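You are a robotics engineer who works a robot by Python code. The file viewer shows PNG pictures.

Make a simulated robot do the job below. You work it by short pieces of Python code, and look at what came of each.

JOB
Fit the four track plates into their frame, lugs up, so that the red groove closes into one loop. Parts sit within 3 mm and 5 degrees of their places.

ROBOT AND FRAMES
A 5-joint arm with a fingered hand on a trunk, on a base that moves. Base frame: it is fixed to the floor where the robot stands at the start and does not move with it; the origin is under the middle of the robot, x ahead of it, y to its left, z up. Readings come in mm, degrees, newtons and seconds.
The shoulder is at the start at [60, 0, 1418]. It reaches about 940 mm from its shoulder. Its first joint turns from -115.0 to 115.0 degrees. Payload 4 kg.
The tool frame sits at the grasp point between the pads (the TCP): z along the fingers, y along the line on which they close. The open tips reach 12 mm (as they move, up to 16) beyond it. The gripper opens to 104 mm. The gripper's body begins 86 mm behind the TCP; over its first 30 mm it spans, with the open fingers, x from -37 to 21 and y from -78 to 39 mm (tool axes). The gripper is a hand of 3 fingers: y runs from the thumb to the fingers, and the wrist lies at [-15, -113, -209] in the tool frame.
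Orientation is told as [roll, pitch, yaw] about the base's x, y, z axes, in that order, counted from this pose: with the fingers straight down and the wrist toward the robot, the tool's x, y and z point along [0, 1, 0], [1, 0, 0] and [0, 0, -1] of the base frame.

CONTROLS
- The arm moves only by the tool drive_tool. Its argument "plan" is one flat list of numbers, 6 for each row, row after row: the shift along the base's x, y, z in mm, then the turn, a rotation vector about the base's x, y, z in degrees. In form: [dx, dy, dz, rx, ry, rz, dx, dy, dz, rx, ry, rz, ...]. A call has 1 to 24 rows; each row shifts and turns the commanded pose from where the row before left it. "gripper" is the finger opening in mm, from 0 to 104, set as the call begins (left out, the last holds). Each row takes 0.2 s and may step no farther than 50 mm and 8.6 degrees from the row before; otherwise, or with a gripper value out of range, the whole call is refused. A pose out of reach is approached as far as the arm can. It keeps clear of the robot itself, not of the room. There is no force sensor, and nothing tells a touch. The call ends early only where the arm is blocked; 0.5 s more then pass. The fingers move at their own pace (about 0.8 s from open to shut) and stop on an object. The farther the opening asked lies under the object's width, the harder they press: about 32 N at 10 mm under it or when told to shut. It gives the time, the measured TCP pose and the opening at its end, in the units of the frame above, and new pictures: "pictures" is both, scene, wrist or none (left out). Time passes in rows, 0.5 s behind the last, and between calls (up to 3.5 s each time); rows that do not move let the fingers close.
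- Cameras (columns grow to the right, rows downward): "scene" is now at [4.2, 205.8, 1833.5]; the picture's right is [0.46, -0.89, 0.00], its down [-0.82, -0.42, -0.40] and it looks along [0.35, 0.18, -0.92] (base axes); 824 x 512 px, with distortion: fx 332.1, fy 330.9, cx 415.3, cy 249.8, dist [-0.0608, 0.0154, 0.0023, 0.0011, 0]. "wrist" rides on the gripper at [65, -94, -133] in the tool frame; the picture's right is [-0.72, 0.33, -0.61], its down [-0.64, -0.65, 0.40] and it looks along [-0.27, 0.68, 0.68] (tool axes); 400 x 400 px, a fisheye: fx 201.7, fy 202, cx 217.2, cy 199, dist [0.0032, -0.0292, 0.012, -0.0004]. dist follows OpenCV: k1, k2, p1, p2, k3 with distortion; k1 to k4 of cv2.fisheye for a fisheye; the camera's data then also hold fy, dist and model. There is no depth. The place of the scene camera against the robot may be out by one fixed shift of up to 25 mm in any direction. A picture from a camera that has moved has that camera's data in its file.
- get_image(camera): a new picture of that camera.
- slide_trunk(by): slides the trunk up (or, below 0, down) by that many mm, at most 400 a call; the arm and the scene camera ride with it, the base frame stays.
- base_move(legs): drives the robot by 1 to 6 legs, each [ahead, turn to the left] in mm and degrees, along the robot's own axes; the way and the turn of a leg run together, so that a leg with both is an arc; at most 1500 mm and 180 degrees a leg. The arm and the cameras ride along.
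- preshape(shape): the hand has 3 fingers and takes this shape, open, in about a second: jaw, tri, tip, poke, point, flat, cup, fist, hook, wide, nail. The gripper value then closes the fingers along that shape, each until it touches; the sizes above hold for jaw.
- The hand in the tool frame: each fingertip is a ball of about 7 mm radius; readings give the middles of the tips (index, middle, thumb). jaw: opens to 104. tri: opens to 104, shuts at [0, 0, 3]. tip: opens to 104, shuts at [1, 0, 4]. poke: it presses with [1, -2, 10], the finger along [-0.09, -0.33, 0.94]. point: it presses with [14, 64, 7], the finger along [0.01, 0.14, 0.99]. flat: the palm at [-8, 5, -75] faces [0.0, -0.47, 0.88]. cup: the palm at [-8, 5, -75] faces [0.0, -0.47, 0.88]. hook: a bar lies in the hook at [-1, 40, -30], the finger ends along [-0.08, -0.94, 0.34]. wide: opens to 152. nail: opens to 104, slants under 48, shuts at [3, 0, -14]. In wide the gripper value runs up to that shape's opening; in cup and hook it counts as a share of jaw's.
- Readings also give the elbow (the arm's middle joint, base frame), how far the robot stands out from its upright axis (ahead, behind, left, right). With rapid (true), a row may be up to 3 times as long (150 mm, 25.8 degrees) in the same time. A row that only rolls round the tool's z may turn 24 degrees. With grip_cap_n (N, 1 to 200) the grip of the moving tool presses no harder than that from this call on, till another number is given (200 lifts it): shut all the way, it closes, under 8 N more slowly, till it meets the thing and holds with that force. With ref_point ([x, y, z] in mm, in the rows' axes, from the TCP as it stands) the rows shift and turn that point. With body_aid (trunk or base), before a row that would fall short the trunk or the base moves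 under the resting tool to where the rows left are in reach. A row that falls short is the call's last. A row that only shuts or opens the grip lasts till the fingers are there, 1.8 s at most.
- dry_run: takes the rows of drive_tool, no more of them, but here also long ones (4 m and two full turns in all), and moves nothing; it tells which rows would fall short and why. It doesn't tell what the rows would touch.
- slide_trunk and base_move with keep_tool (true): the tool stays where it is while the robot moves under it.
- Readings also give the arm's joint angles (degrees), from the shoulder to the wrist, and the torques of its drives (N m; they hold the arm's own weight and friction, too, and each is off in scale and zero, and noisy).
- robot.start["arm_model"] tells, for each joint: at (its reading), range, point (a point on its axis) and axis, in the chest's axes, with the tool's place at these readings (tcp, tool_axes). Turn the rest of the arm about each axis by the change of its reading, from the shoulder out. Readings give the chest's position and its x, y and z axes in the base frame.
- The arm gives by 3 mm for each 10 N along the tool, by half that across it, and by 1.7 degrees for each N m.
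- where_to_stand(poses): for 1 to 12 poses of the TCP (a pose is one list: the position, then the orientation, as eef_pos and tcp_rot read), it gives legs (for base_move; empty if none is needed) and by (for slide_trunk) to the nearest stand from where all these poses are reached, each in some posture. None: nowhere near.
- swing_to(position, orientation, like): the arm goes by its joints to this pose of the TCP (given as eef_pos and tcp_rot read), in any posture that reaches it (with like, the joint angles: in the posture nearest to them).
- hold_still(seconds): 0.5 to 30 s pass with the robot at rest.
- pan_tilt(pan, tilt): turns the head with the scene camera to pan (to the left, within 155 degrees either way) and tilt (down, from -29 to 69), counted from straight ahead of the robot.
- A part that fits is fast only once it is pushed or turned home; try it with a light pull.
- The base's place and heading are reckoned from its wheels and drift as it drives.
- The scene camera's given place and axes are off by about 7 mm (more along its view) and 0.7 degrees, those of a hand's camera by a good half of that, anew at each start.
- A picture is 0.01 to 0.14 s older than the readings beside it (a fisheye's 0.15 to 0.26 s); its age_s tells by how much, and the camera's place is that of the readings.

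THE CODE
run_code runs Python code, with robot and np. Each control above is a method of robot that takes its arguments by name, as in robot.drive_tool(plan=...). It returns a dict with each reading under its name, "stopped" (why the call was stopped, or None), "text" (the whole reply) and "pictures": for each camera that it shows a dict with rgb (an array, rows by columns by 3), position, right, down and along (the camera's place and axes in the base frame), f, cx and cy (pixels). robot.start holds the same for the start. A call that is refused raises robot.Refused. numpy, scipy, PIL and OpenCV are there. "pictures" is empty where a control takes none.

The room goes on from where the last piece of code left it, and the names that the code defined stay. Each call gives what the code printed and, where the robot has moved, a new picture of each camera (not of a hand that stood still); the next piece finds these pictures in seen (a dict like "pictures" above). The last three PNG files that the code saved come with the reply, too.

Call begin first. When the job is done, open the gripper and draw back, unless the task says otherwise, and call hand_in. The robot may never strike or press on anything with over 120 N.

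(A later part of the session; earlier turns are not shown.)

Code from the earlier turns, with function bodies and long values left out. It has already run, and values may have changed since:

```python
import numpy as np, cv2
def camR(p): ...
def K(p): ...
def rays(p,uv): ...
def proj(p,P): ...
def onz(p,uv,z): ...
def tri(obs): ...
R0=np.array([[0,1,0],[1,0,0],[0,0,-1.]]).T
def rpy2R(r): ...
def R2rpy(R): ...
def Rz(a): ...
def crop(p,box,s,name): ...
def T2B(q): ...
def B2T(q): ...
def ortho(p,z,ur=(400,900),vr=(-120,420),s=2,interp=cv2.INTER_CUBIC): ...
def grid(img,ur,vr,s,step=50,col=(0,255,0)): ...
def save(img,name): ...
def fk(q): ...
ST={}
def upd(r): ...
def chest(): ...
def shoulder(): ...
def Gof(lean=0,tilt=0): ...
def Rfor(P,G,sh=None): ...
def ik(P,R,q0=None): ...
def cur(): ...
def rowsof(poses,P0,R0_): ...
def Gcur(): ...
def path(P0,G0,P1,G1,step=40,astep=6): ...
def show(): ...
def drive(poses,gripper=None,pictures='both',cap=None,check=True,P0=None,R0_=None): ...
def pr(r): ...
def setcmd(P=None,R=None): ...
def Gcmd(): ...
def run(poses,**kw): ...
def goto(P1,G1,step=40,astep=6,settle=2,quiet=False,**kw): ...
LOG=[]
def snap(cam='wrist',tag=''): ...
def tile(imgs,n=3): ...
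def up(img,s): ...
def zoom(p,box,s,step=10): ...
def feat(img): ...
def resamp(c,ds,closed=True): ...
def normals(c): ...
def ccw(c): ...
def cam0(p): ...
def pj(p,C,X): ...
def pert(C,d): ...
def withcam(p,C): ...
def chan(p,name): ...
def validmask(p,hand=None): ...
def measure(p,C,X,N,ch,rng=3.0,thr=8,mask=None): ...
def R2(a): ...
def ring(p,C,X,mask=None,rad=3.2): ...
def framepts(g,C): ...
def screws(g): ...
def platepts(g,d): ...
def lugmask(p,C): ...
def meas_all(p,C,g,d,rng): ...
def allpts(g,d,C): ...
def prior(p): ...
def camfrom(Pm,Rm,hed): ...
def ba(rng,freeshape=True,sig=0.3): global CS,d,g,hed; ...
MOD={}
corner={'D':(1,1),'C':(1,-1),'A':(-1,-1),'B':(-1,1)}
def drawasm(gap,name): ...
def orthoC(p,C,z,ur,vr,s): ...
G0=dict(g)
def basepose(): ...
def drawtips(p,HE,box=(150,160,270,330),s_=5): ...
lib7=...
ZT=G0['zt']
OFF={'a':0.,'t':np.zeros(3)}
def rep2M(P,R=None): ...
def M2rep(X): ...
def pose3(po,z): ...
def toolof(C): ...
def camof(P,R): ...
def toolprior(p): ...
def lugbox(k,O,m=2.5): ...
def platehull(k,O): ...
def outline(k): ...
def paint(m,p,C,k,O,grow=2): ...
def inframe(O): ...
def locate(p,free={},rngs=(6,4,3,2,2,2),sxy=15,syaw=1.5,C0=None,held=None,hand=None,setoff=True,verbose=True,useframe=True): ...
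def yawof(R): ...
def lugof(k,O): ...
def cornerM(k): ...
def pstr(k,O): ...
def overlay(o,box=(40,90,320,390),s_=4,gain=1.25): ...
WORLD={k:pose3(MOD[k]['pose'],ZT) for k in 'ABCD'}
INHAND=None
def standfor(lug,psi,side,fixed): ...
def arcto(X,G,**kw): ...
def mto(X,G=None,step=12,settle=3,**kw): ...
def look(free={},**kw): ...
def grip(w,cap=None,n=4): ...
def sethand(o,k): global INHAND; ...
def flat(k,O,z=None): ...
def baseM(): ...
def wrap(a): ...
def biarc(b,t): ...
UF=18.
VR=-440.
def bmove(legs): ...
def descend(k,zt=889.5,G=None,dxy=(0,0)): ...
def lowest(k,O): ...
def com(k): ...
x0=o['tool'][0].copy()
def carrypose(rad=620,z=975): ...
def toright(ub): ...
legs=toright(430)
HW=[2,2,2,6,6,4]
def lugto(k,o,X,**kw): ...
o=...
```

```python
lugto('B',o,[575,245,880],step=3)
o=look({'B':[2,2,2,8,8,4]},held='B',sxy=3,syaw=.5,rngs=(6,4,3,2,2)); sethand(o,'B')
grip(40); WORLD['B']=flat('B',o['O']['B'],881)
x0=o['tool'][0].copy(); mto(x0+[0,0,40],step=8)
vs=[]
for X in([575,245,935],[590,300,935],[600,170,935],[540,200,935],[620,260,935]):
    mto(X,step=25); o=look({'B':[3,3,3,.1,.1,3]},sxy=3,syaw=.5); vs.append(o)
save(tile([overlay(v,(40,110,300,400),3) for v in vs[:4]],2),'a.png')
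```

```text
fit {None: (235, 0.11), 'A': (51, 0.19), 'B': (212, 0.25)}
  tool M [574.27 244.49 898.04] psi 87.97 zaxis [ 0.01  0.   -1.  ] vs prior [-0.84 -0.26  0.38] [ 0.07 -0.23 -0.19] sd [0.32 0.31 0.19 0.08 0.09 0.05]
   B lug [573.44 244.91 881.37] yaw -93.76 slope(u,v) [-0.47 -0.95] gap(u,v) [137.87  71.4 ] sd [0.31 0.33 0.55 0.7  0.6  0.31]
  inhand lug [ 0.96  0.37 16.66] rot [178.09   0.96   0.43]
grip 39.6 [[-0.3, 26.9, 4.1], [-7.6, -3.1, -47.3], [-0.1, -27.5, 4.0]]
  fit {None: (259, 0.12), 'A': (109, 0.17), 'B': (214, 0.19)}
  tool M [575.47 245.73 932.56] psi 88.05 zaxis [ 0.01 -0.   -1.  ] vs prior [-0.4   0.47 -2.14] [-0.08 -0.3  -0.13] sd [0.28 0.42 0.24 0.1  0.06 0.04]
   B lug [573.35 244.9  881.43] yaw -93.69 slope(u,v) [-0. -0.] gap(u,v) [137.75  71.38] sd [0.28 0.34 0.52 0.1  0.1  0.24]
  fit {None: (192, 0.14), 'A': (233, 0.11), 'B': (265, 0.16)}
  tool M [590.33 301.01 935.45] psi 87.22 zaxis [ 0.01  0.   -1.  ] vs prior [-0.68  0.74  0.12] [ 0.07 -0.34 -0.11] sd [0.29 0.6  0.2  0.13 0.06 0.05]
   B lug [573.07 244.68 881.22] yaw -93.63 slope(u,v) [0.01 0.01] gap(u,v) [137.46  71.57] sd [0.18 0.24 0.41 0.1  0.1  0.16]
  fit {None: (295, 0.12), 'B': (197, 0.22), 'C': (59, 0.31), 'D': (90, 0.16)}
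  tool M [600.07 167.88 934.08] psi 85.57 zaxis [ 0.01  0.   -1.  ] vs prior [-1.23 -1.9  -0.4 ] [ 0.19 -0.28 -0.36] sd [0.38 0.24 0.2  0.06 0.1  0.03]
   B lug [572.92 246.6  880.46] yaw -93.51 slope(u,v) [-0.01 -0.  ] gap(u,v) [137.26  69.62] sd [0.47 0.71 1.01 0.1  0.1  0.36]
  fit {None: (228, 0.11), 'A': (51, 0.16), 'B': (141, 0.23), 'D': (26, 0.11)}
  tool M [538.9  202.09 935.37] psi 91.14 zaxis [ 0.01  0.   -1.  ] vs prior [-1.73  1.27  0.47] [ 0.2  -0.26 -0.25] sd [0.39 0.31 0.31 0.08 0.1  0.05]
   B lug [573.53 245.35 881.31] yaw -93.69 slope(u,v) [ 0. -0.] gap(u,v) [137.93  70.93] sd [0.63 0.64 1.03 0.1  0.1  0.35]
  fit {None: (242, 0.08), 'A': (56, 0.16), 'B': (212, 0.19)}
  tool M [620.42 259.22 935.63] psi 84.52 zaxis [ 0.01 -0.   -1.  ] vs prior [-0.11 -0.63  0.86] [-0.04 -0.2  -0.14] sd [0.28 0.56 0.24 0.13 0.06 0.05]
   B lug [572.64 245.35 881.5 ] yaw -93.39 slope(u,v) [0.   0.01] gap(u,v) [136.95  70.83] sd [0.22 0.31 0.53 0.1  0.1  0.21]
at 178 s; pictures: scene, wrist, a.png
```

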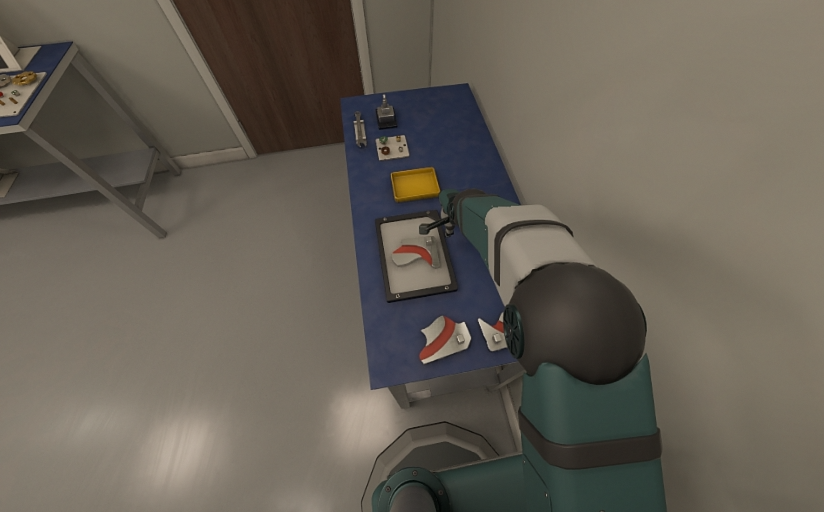

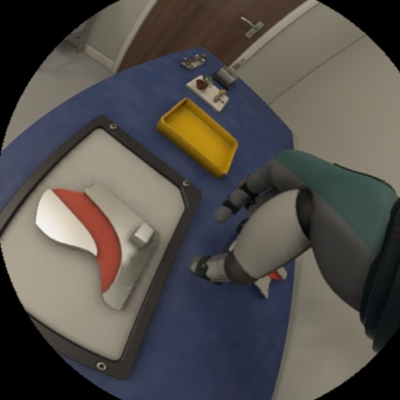

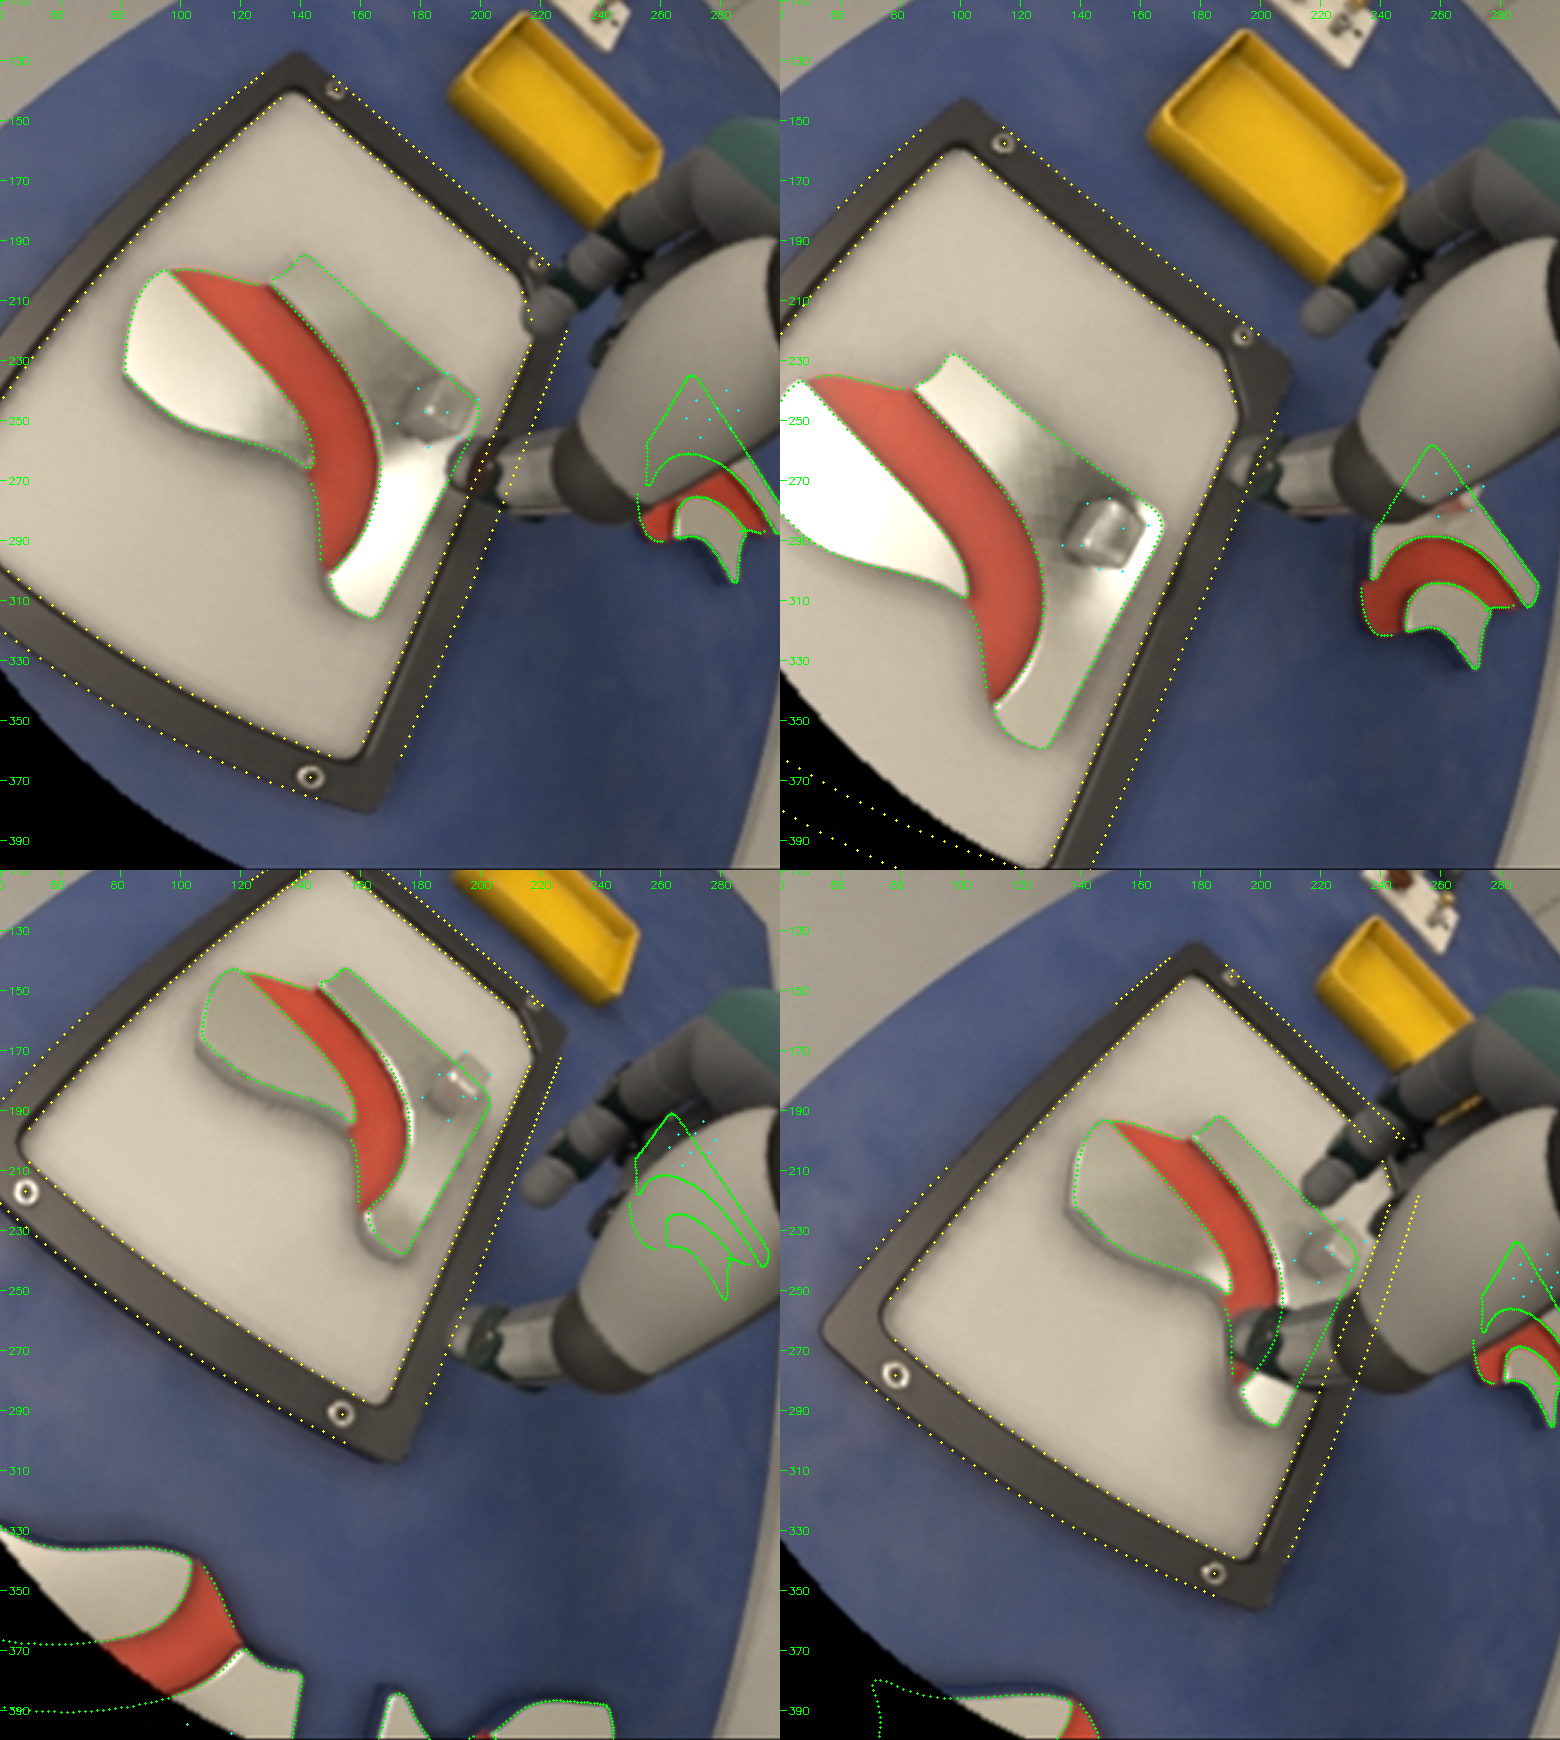

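```python
lib7=lib7.replace("""                ok=np.where(M['T']==2,b[0],a[0]); mm=np.where((M['T']==2)[:,None],b[1],a[1])
                w=np.where(M['T']==1,1,np.where(M['T']==2,0.5,np.where(M['side'],0.8,0.4)))
""","""                e=measure(p,C,X,-N,'G',rng,6,mk); a0=pj(p,C,X)
                sa=a[3]*a[0]*np.exp(-np.sum((a[1]-a0)**2,1)/rng**2); se=e[3]*e[0]*np.exp(-np.sum((e[1]-a0)**2,1)/rng**2)
                flip=(M['T']==0)&(fac<0.03)&(se>sa)
                ok=np.where(M['T']==2,b[0],np.where(flip,e[0],a[0])); mm=np.where((M['T']==2)[:,None],b[1],np.where(flip[:,None],e[1],a[1]))
                gs=np.where(flip,e[3],a[3])
                w=np.where(M['T']==1,1,np.where(M['T']==2,0.8,np.clip(gs/30,0.3,0.9)*np.where(fac<0.03,1,0.7)))
""").replace("THK=9.0","THK=10.3")
body=lib7[lib7.index('def toolof'):]; exec(body); THK=10.3; ZP=881.3
off=dict(OFF)
for v in vs:
    o=locate(v['p'],{'B':[3,3,3,3,3,3]},sxy=5,syaw=1,C0=v['C'],setoff=False,verbose=False,rngs=(3,2,2,2)); print(pstr('B',o['O']['B']),o['sd'][6:])
ih=INHAND
for p in LOG[-10:-5][::-1]:
    o=locate(p,{'B':[3,3,3,10,10,4]},held='B',sxy=5,syaw=1,setoff=False,verbose=False,rngs=(10,8,6,4,3,2,2,2)); print(pstr('B',o['O']['B']),o['sd'][6:]); sethand(o,'B')
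INHAND=ih
```

```text
lug [573.16 245.15 881.49] yaw -93.71 slope(u,v) [ 0.55 -0.35] gap(u,v) [137.57  71.13] [0.25 0.27 0.51 0.55 0.62 0.23]
lug [572.68 245.03 881.78] yaw -93.50 slope(u,v) [ 1.15 -0.22] gap(u,v) [137.02  71.18] [0.28 0.28 0.43 0.54 0.51 0.14]
lug [572.82 246.59 880.15] yaw -93.05 slope(u,v) [-0.84 -0.07] gap(u,v) [137.01  69.46] [0.39 0.71 0.99 0.67 0.62 0.4 ]
lug [573.25 244.85 882.29] yaw -94.25 slope(u,v) [ 1.03 -0.56] gap(u,v) [137.83  71.63] [0.47 0.62 1.09 0.81 1.21 0.73]
lug [572.59 245.3  882.02] yaw -93.44 slope(u,v) [0.49 0.02] gap(u,v) [136.92  70.89] [0.27 0.33 0.82 0.75 0.63 0.2 ]
lug [573.18 245.2  881.8 ] yaw -93.63 slope(u,v) [-0.05 -0.71] gap(u,v) [137.57  71.06] [0.25 0.24 0.37 0.43 0.51 0.24]
  inhand lug [ 1.22  0.66 16.24] rot [178.24   0.72   0.03]
lug [573.97 244.29 887.19] yaw -93.70 slope(u,v) [ 3.34 -3.02] gap(u,v) [138.34  71.95] [0.26 0.24 0.4  0.43 0.49 0.23]
  inhand lug [ 0.1   0.4  16.61] rot [178.25   2.9   -3.44]
lug [573.4  244.62 894.01] yaw -93.71 slope(u,v) [ 7.9  -3.85] gap(u,v) [137.62  71.53] [0.29 0.25 0.44 0.46 0.48 0.24]
  inhand lug [-0.49  0.23 16.  ] rot [178.52   3.59  -8.07]
lug [575.03 245.32 906.03] yaw -92.29 slope(u,v) [14.5  -2.45] gap(u,v) [138.35  70.28] [0.36 0.27 0.51 0.51 0.55 0.28]
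  inhand lug [-3.24  0.53 16.39] rot [179.84   2.   -14.74]
lug [579.64 246.91 918.81] yaw -92.30 slope(u,v) [14.81 -1.81] gap(u,v) [142.93  68.72] [0.37 0.28 0.52 0.51 0.55 0.28]
  inhand lug [-3.59  0.45 16.56] rot [179.8    1.31 -15.04]
at 178 s; pictures: none, as the robot has not moved
```

```python
WORLD['B']=flat('B',vs[1]['O']['B'],ZP)
def tofront(vb):
    b=baseM(); rad=332.; h=np.radians(b[2]); turn=-90-b[2]
    du=-rad*(1+np.sin(h)); dv=rad*np.cos(h)
    L=(UF-du-b[0])/np.cos(h); v=b[1]+L*np.sin(h)+dv
    legs=[[float(L),0.],[float(rad*np.radians(turn)),float(turn)]]
    if abs(v-vb)>3: legs.append([float(v-vb),0.])
    return legs
def hover(k,z=945,back=0):
    lb=lugof(k,WORLD[k])
    arcto(M2rep([lb[0]-back,lb[1],z+lb[2]-ZT]),Gof(),gripper=40,pictures='none',step=30)
    o=look({k:[1,1,.2,.1,.1,1]},sxy=20,syaw=2,rngs=(14,12,10,8,6,4,3,2,2)); print('base',baseM(),'want psi',wrap(yawof(o['O'][k][1])+90))
    return o
arcto(carrypose(),Gof(),step=30,pictures='none')
st_=standfor(lugof('B',WORLD['B']),wrap(yawof(WORLD['B'][1])+90),'front',UF); legs=tofront(st_[1]); print(st_,legs)
r=bmove(legs)
o=hover('B'); save(overlay(o,(0,0,400,400),3),'a.png')
```

```text
t 179.5 T [553.04 192.4  973.9 ] yaz 89.90 rpy [-0.4, 0.0, 112.9] grip 39.5 q [-89.9, 43.3, 99.2, 0.5, -0.6] stopped None
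[ 18.   326.28] [[-155.36646927567102, 0.0], [-522.8299452032177, -90.22876284096529], [-430.1966905480021, 0.0]]
base M [-22.25 320.45 -85.97] stopped None cmd-vs-read [ 0.3  -0.01  2.9 ] stands [286.0, 286.0, 670.0, 326.0]
t 188.1 T [574.1  255.06 947.8 ] yaz -3.50 rpy [-0.3, -0.1, 19.5] grip 39.5 q [-83.1, 43.5, 105.0, -5.6, -0.5] stopped None
  fit {None: (270, 0.13), 'A': (285, 0.15), 'B': (174, 0.2), 'C': (32, 0.15), 'D': (227, 0.3)}
  tool M [574.72 236.61 947.93] psi -4.83 zaxis [ 0.   -0.01 -1.  ] vs prior [ 4.04 -5.5  -1.69] [-0.18 -0.01 -1.89] sd [0.26 0.27 0.26 0.06 0.06 0.03]
   B lug [573.29 244.09 881.34] yaw -93.30 slope(u,v) [-0.   -0.01] gap(u,v) [137.57  72.05] sd [0.22 0.26 0.19 0.1  0.1  0.26]
base [-18.05 330.25 -87.69] want psi -3.454956684583209
at 189 s; pictures: scene, wrist, a.png
```

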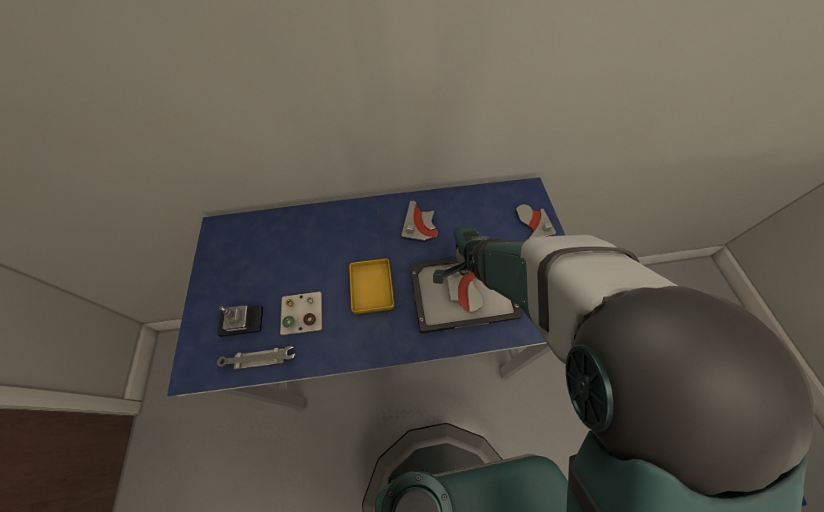

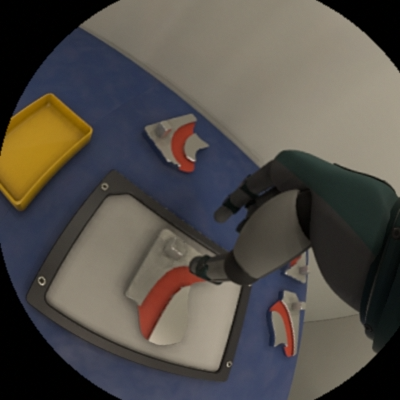

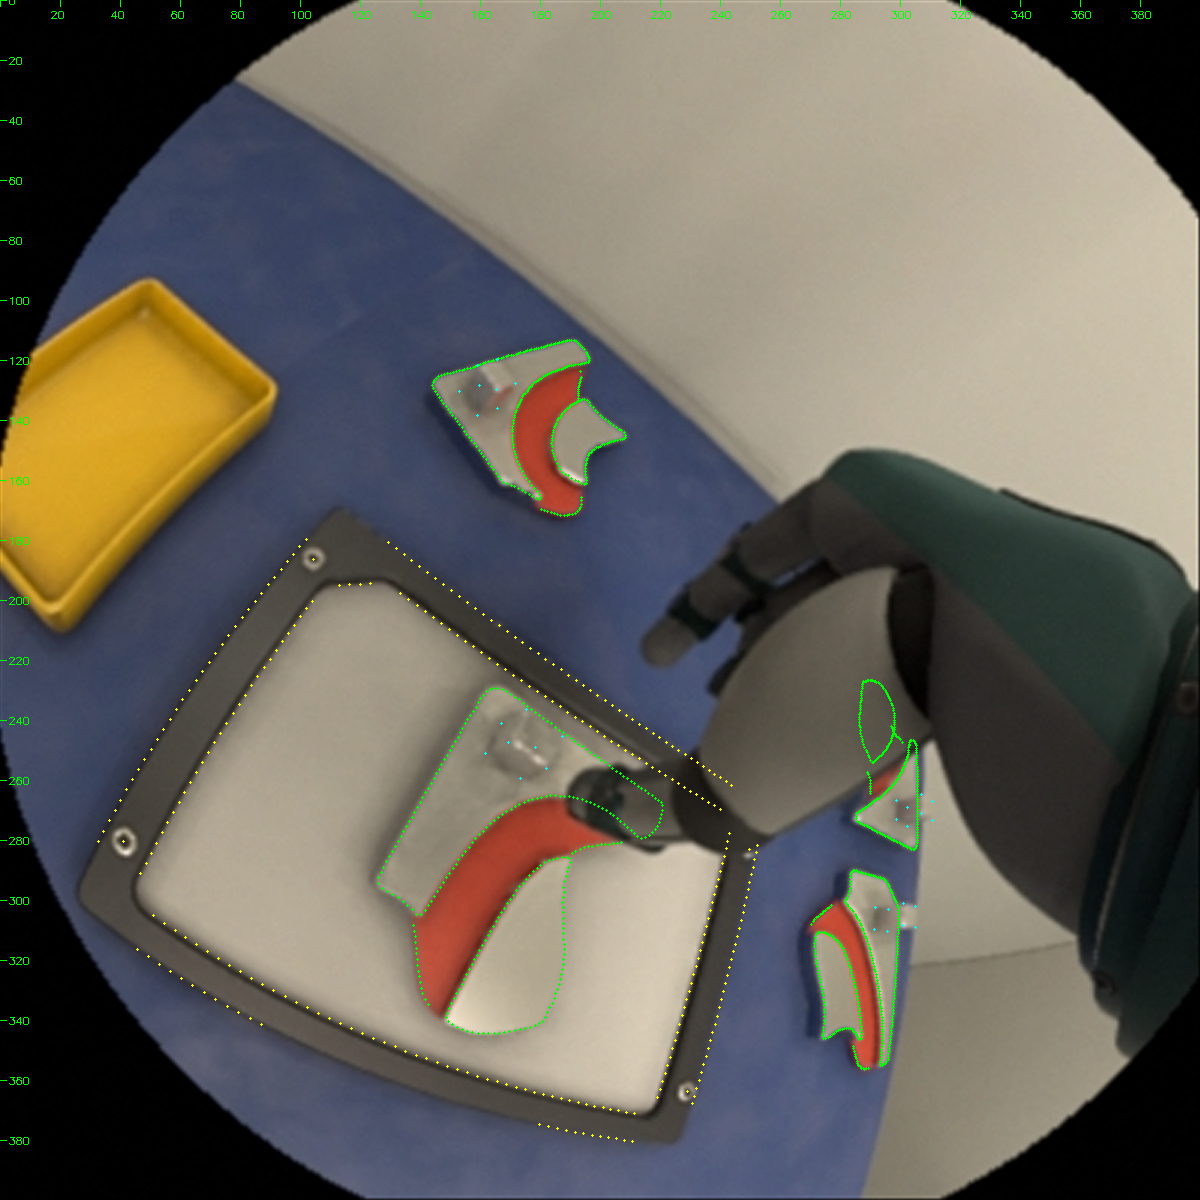

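```python
def pick(k,zt=889.5,lift=(6,14,24)):
    o=descend(k,zt,G=Gof())
    grip(22); grip(0,cap=200,n=6)
    o=look({k:[3,3,.5,.5,.5,4]},sxy=3,syaw=0.4); sethand(o,k); i1=overlay(o,(120,170,260,310),6)
    x0=o['tool'][0].copy()
    for dz in lift:
        mto(x0+[0,0,dz],step=3)
        o=look({k:[1.5,1.5,1.5,6,6,3]},held=k,sxy=3,syaw=0.4,rngs=(6,4,3,2,2),verbose=False); print('  ',dz,ST['grip_width'],pstr(k,o['O'][k])); sethand(o,k)
    save(tile([i1,overlay(o,(70,140,350,420),3)],2),'a.png')
    return o
WORLD['B']=flat('B',o['O']['B'],ZP)
o=pick('B')
```

```text
z 918.3896873833121 err [-1.02  0.15  1.49] psi -4.24
   z 906.3896873833121 err [ 0.4  -1.01  0.42] psi -4.28
   z 895.8896873833121 err [-1.63  0.45  0.58] psi -4.26
   fix err [-0.22 -0.55  0.14]
grip 22.7 [[0.3, 18.0, 3.5], [-8.9, -3.4, -47.1], [-0.3, -19.4, 3.1]]
grip 6.0 [[1.5, 10.2, 4.2], [-9.8, -3.0, -56.1], [-0.1, -11.3, 1.6]]
  fit {None: (250, 0.13), 'A': (151, 0.17), 'B': (171, 0.28)}
  tool M [573.12 243.52 895.73] psi -4.29 zaxis [ 0.   -0.01 -1.  ] vs prior [0.94 0.96 0.91] [-0.2  -0.04 -0.1 ] sd [0.27 0.28 0.26 0.08 0.08 0.04]
   B lug [574.04 244.14 881.6 ] yaw -92.64 slope(u,v) [-0.04 -0.13] gap(u,v) [138.1   71.76] sd [0.3  0.34 0.4  0.41 0.41 0.31]
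  inhand lug [ 0.78  0.83 14.13] rot [-88.5    0.03  -0.13]
   6 6.0 lug [574.93 245.71 886.69] yaw -92.55 slope(u,v) [1.34 3.01] gap(u,v) [138.96  70.21]
  inhand lug [ 1.72  0.82 13.38] rot [-88.42  -1.11   3.1 ]
   14 5.9 lug [574.64 245.75 897.37] yaw -92.20 slope(u,v) [1.98 2.95] gap(u,v) [138.55  70.06]
  inhand lug [ 1.89  0.58 13.1 ] rot [-88.1   -1.76   3.1 ]
   24 5.9 lug [572.95 245.64 908.41] yaw -92.28 slope(u,v) [1.14 4.23] gap(u,v) [136.89  70.22]
  inhand lug [ 2.64 -0.2  12.31] rot [-88.12  -0.82   4.31]
at 205 s; pictures: scene, wrist, a.png
```

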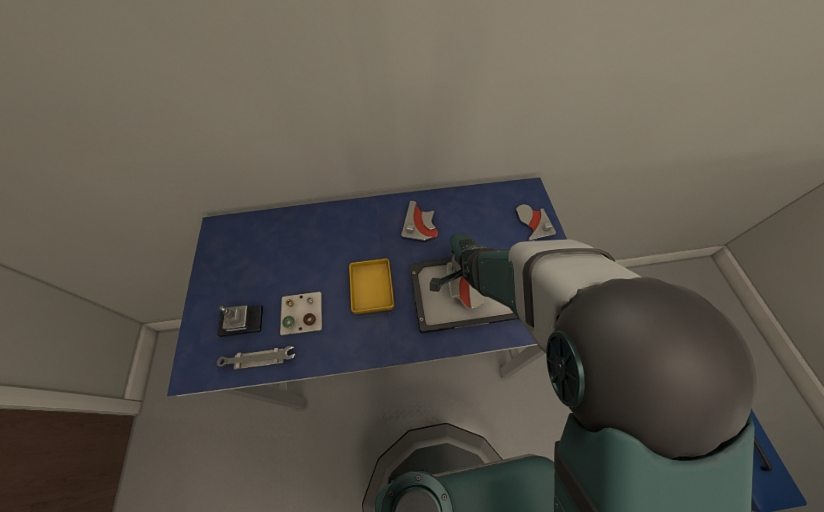

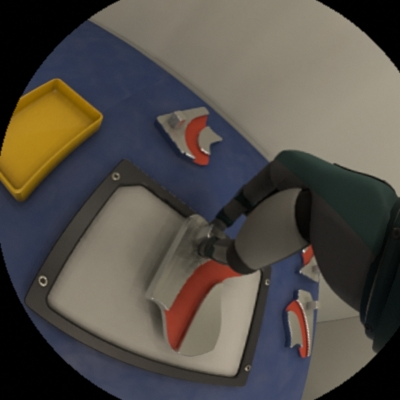

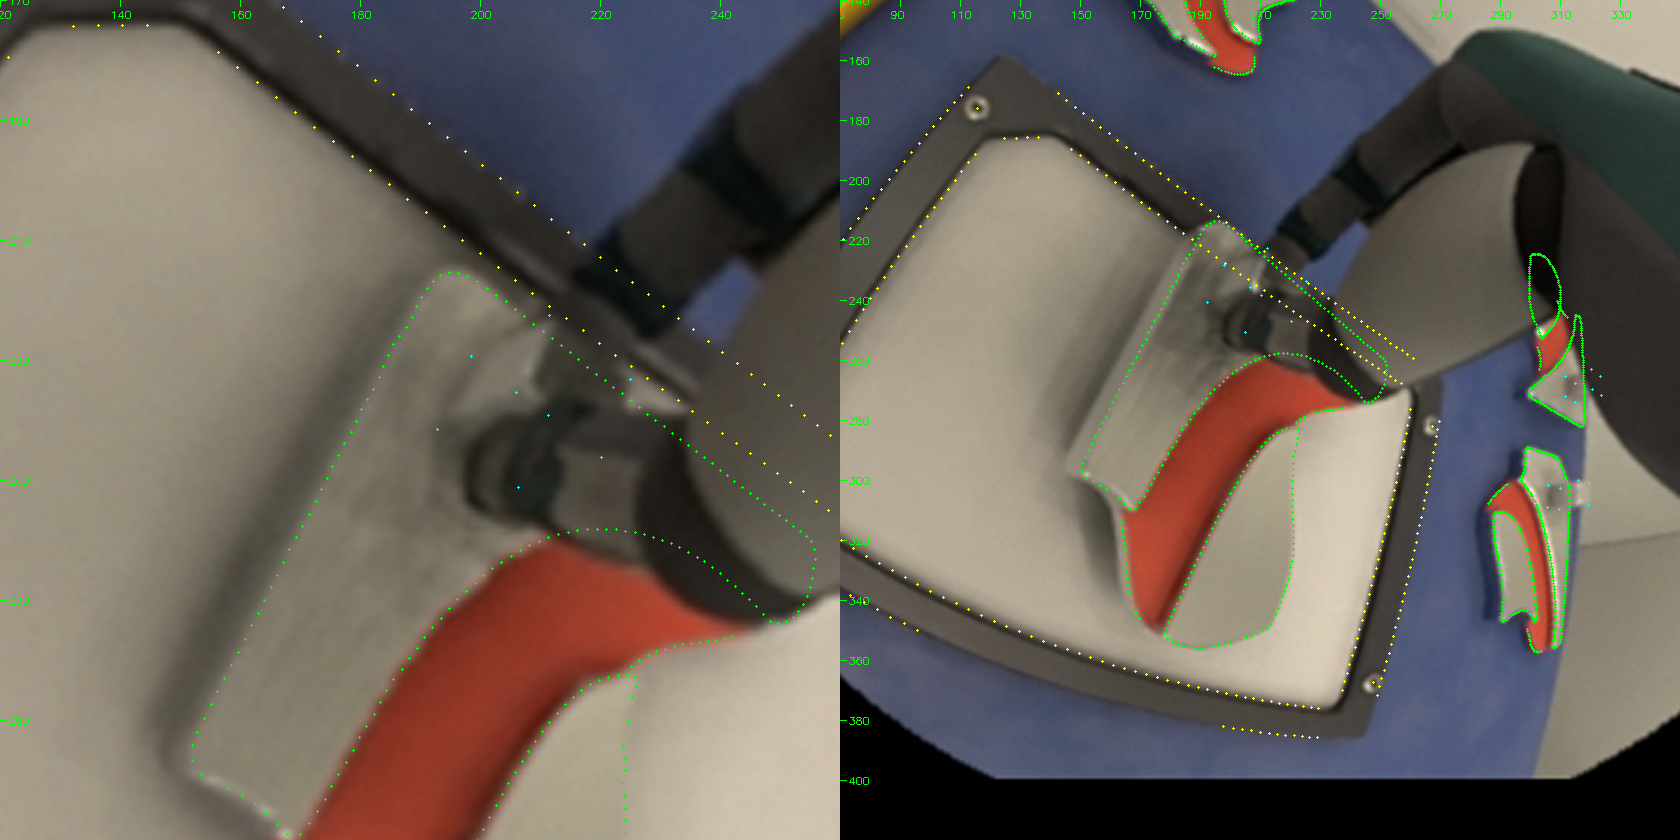

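```python
def target(k,gap=(0.5,0.5)):
    R=R2(G0['fa']); return cornerM(k)+R@(MOD[k]['lug']-np.array(corner[k])*gap)
def inyaw(): 
    Rt=R0; return wrap(yawof(Rt@INHAND[1]))
def carry(k,o):
    x0=o['tool'][0]; mto([x0[0],x0[1],975],step=8)
    arcto(carrypose(),Gof(),step=15,pictures='none')
    b=baseM()
    if b[1]>-20: bmove(biarc(b,[12,-100,-90]))
    psi=G0['fa']-inyaw(); st_=standfor(target(k),psi,'right',VR); print('psi',psi,'stand',st_)
    bmove(toright(400)[:1])
    o=look({k:[1,1,1,4,4,3]},held=k,sxy=20,syaw=2,rngs=(14,12,10,8,6,4,3,2,2)); print('base',baseM())
    save(overlay(o,(0,0,400,400),3),'a.png')
    return o
INHAND=(INHAND[0]+np.array([-0.7,0.9,1.4]),INHAND[1])
o=carry('B',o)
```

```text
t 208.7 T [600.61 325.71 971.7 ] yaz 3.60 rpy [-0.4, 0.1, 26.6] grip 5.9 q [-89.9, 43.5, 99.0, 0.6, -0.7] stopped None
base M [  8.8  -93.2  -90.31] stopped None cmd-vs-read [-0.61  1.15  1.7 ] stands [286.0, 286.0, 663.0, 326.0]
psi 87.96860207009024 stand [ 404.84 -440.  ]
base M [ 355.58 -438.28    0.59] stopped None cmd-vs-read [-1.97  0.92  2.8 ] stands [286.0, 286.0, 663.0, 326.0]
  fit {None: (127, 0.08), 'B': (178, 0.31), 'D': (58, 0.09)}
  tool M [395.81 174.85 972.41] psi 91.65 zaxis [ 0.01  0.   -1.  ] vs prior [ -0.8  -10.22   0.43] [ 0.04 -0.04  0.92] sd [1.3  1.46 0.92 0.18 0.18 0.2 ]
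   B lug [393.59 175.45 958.5 ] yaw 2.59 slope(u,v) [-5.56 -0.3 ] gap(u,v) [-82.79 141.13] sd [1.16 0.9  1.14 0.51 0.54 0.34]
base [ 366.51 -448.55    1.76]
at 217 s; pictures: scene, wrist, a.png
```

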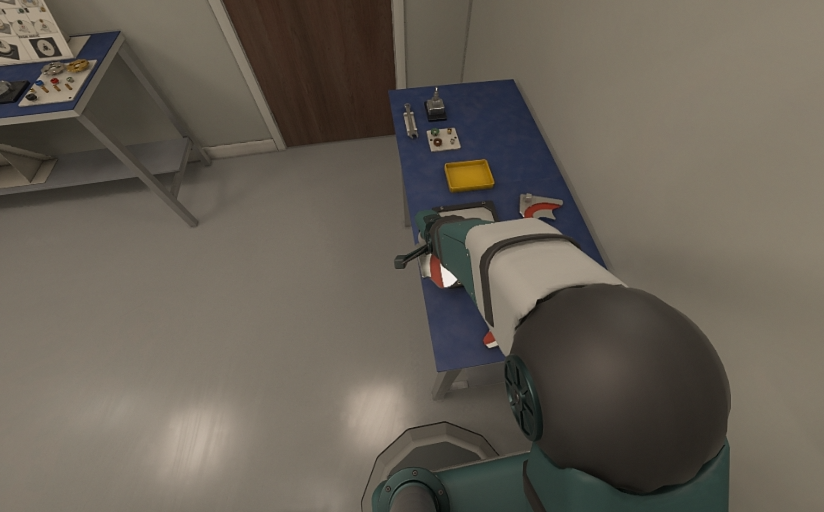

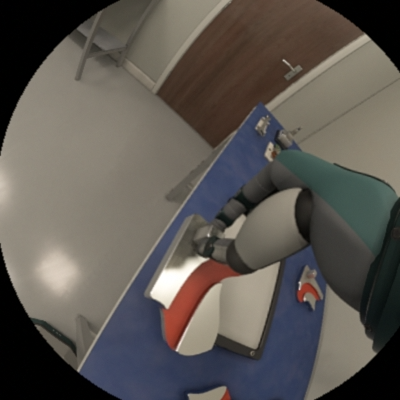

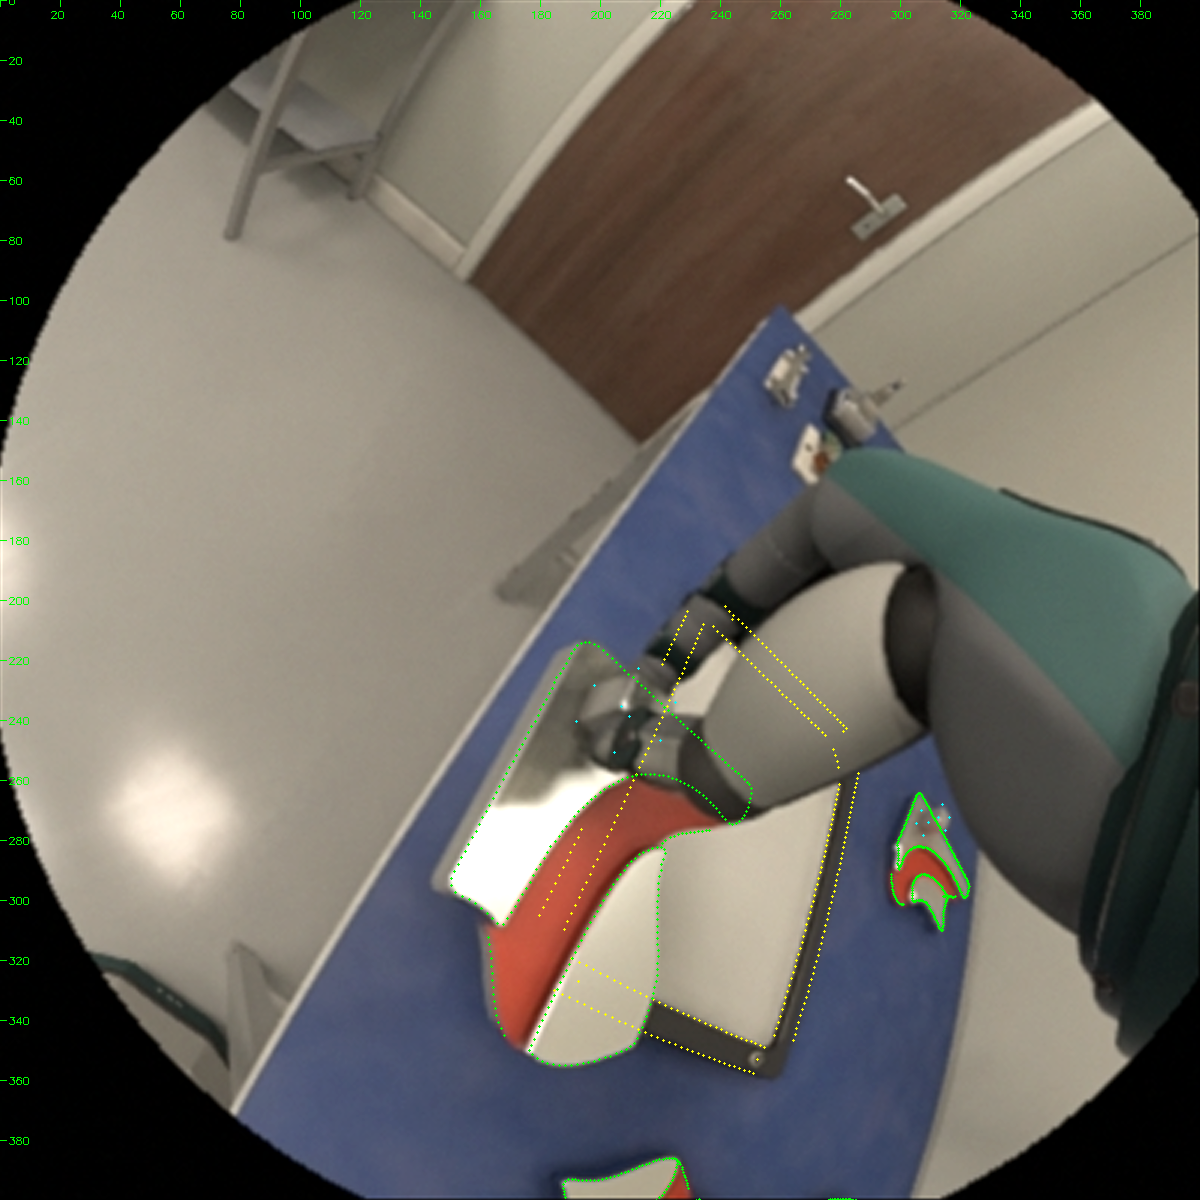

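```python
sethand(o,'B')
r=bmove([[46,0]])
HW=[1,1,1,4,4,3]
mto([*target('B',(4,4)),930],step=15)
o=look({'B':HW},held='B',sxy=10,syaw=1,rngs=(10,8,6,4,3,2,2)); sethand(o,'B')
lugto('B',o,[*target('B',(4,4)),895],step=5)
o=look({'B':HW},held='B',sxy=3,syaw=.5); sethand(o,'B'); print('lowest',lowest('B',o['O']['B']))
save(overlay(o,(100,150,340,400),5),'a.png')
```

```text
inhand lug [ 2.28  0.66 13.91] rot [-89.23   0.14   5.57]
base M [ 414.2  -442.97    1.86] stopped None cmd-vs-read [1.01 0.17 4.  ] stands [286.0, 286.0, 663.0, 326.0]
  fit {None: (138, 0.07), 'A': (99, 0.16), 'B': (190, 0.33)}
  tool M [480.15 311.41 928.22] psi 88.55 zaxis [ 0.01  0.   -1.  ] vs prior [-0.15  0.76  0.54] [ 0.06 -0.19 -0.14] sd [0.34 1.   0.67 0.16 0.14 0.11]
   B lug [477.74 312.57 914.13] yaw 0.10 slope(u,v) [-7.08  1.26] gap(u,v) [1.91 2.92] sd [0.35 0.68 0.87 0.72 0.55 0.32]
  inhand lug [ 2.53  1.08 14.07] rot [-88.62  -1.08   7.13]
  fit {None: (136, 0.09), 'A': (38, 0.19), 'B': (196, 0.35)}
  tool M [482.59 310.36 910.67] psi 88.50 zaxis [ 0.01  0.   -1.  ] vs prior [-0.41  1.05  2.49] [ 0.06 -0.27 -0.25] sd [0.31 0.96 0.66 0.16 0.14 0.1 ]
   B lug [480.3  311.55 896.58] yaw -0.25 slope(u,v) [-7.12  1.02] gap(u,v) [4.59 3.81] sd [0.34 0.68 0.8  0.67 0.53 0.31]
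  inhand lug [ 2.45  1.11 14.07] rot [-88.92  -0.83   7.17]
lowest 887.8884014891555
at 223 s; pictures: scene, wrist, a.png
```

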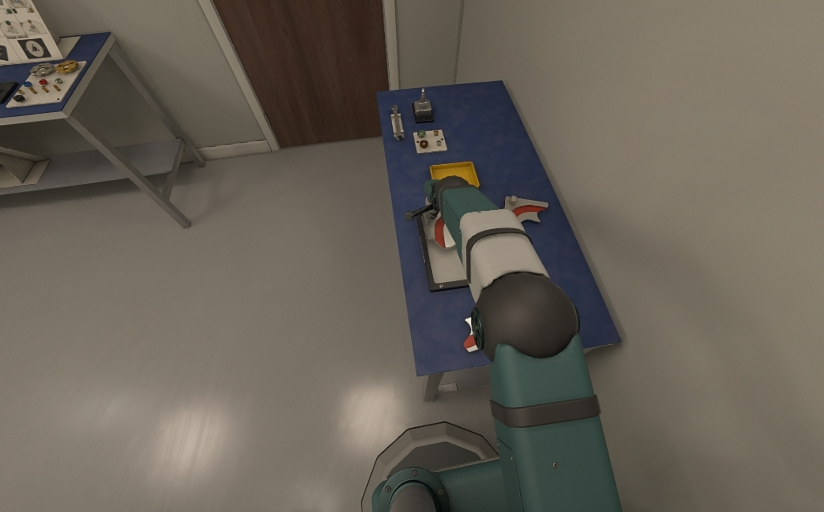

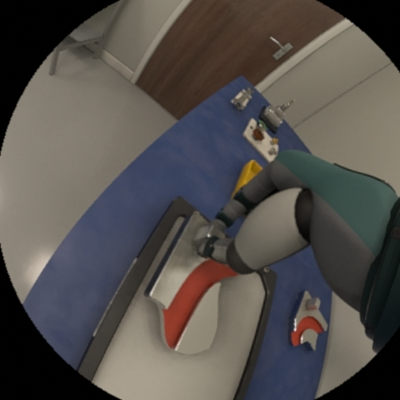

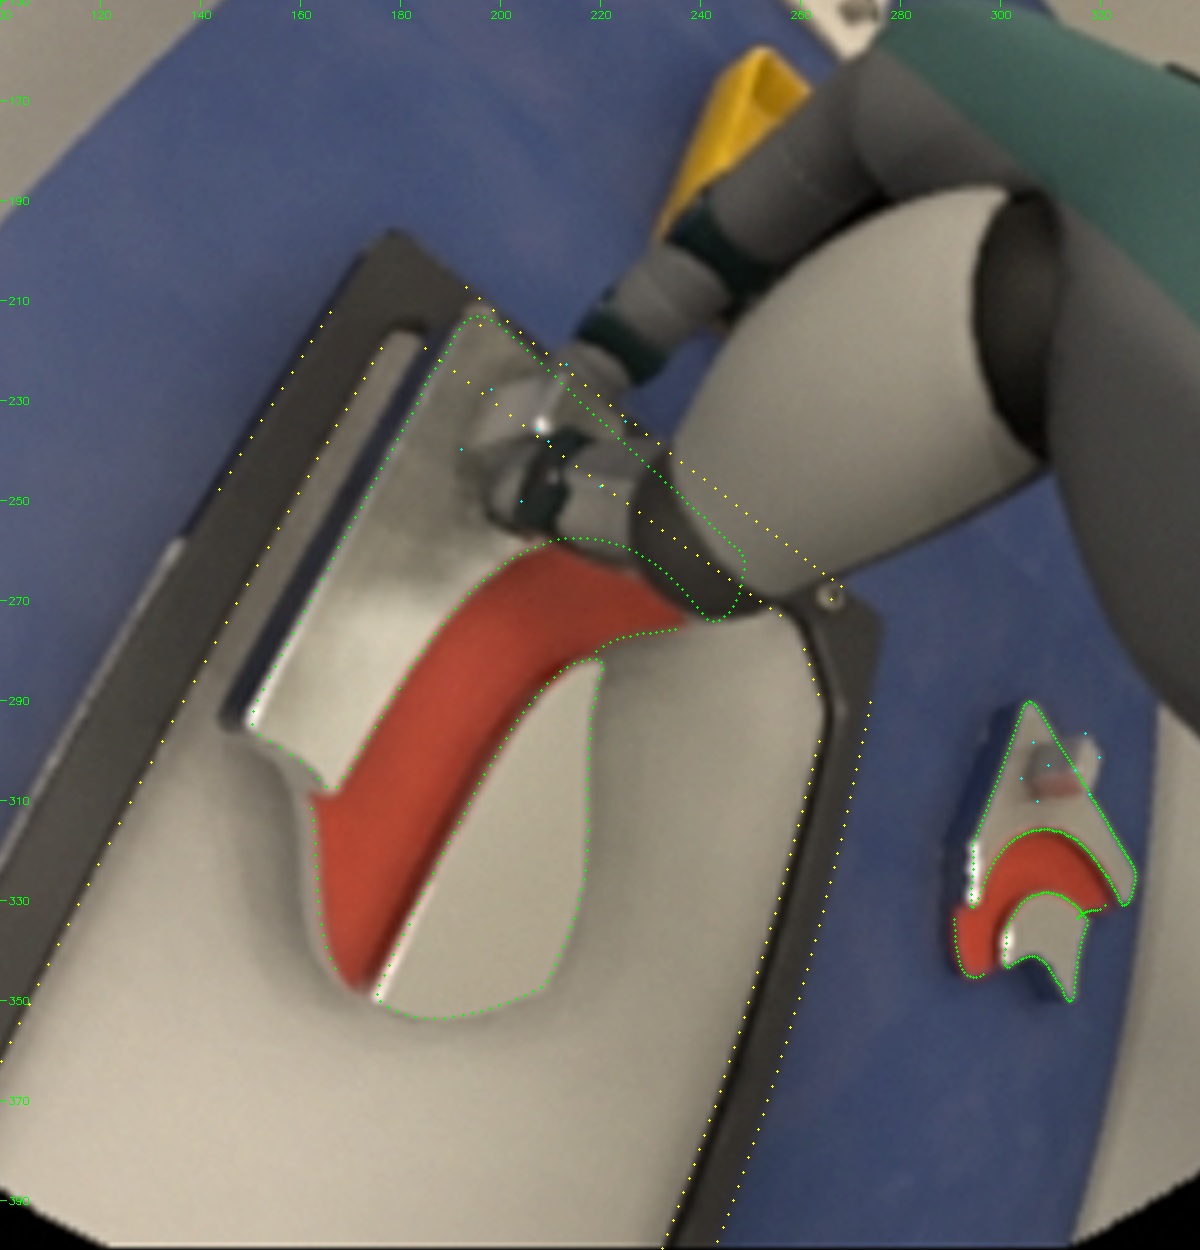

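```python
lugto('B',o,[*target('B',(4,4)),887],step=3)
o=look({'B':[1.5,1.5,1,6,6,3]},held='B',sxy=3,syaw=.5); sethand(o,'B'); print('lowest',lowest('B',o['O']['B']))
lugto('B',o,[*target('B',(4,4)),880.5],step=3)
o=look({'B':[1.5,1.5,1,6,6,3]},held='B',sxy=3,syaw=.5); sethand(o,'B'); print('lowest',lowest('B',o['O']['B']))
save(overlay(o,(100,150,340,400),5),'a.png')
```

```text
fit {None: (116, 0.07), 'A': (4, 0.17), 'B': (203, 0.23)}
  tool M [482.43 310.11 901.61] psi 88.53 zaxis [ 0.01  0.   -1.  ] vs prior [-0.41 -0.22  1.59] [ 0.05 -0.17 -0.32] sd [0.32 1.17 0.69 0.16 0.16 0.13]
   B lug [479.59 311.37 887.72] yaw -4.44 slope(u,v) [-4.89  0.51] gap(u,v) [5.23 2.62] sd [0.34 0.91 0.75 0.58 0.54 0.27]
  inhand lug [ 2.98  1.17 13.87] rot [-93.12  -0.38   4.91]
lowest 881.6533520257844
  fit {None: (128, 0.07), 'B': (190, 0.24)}
  tool M [483.35 308.81 896.  ] psi 88.54 zaxis [ 0.01  0.   -1.  ] vs prior [-0.22 -0.34  1.71] [ 0.04 -0.18 -0.3 ] sd [0.32 0.93 0.71 0.16 0.16 0.1 ]
   B lug [481.72 309.88 882.57] yaw -3.84 slope(u,v) [-0.67 -0.68] gap(u,v) [7.07 4.3 ] sd [0.32 0.68 0.68 0.53 0.51 0.29]
  inhand lug [ 1.75  1.02 13.42] rot [-92.54   0.7    0.65]
lowest 881.5922598297437
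at 227 s; pictures: scene, wrist, a.png
```

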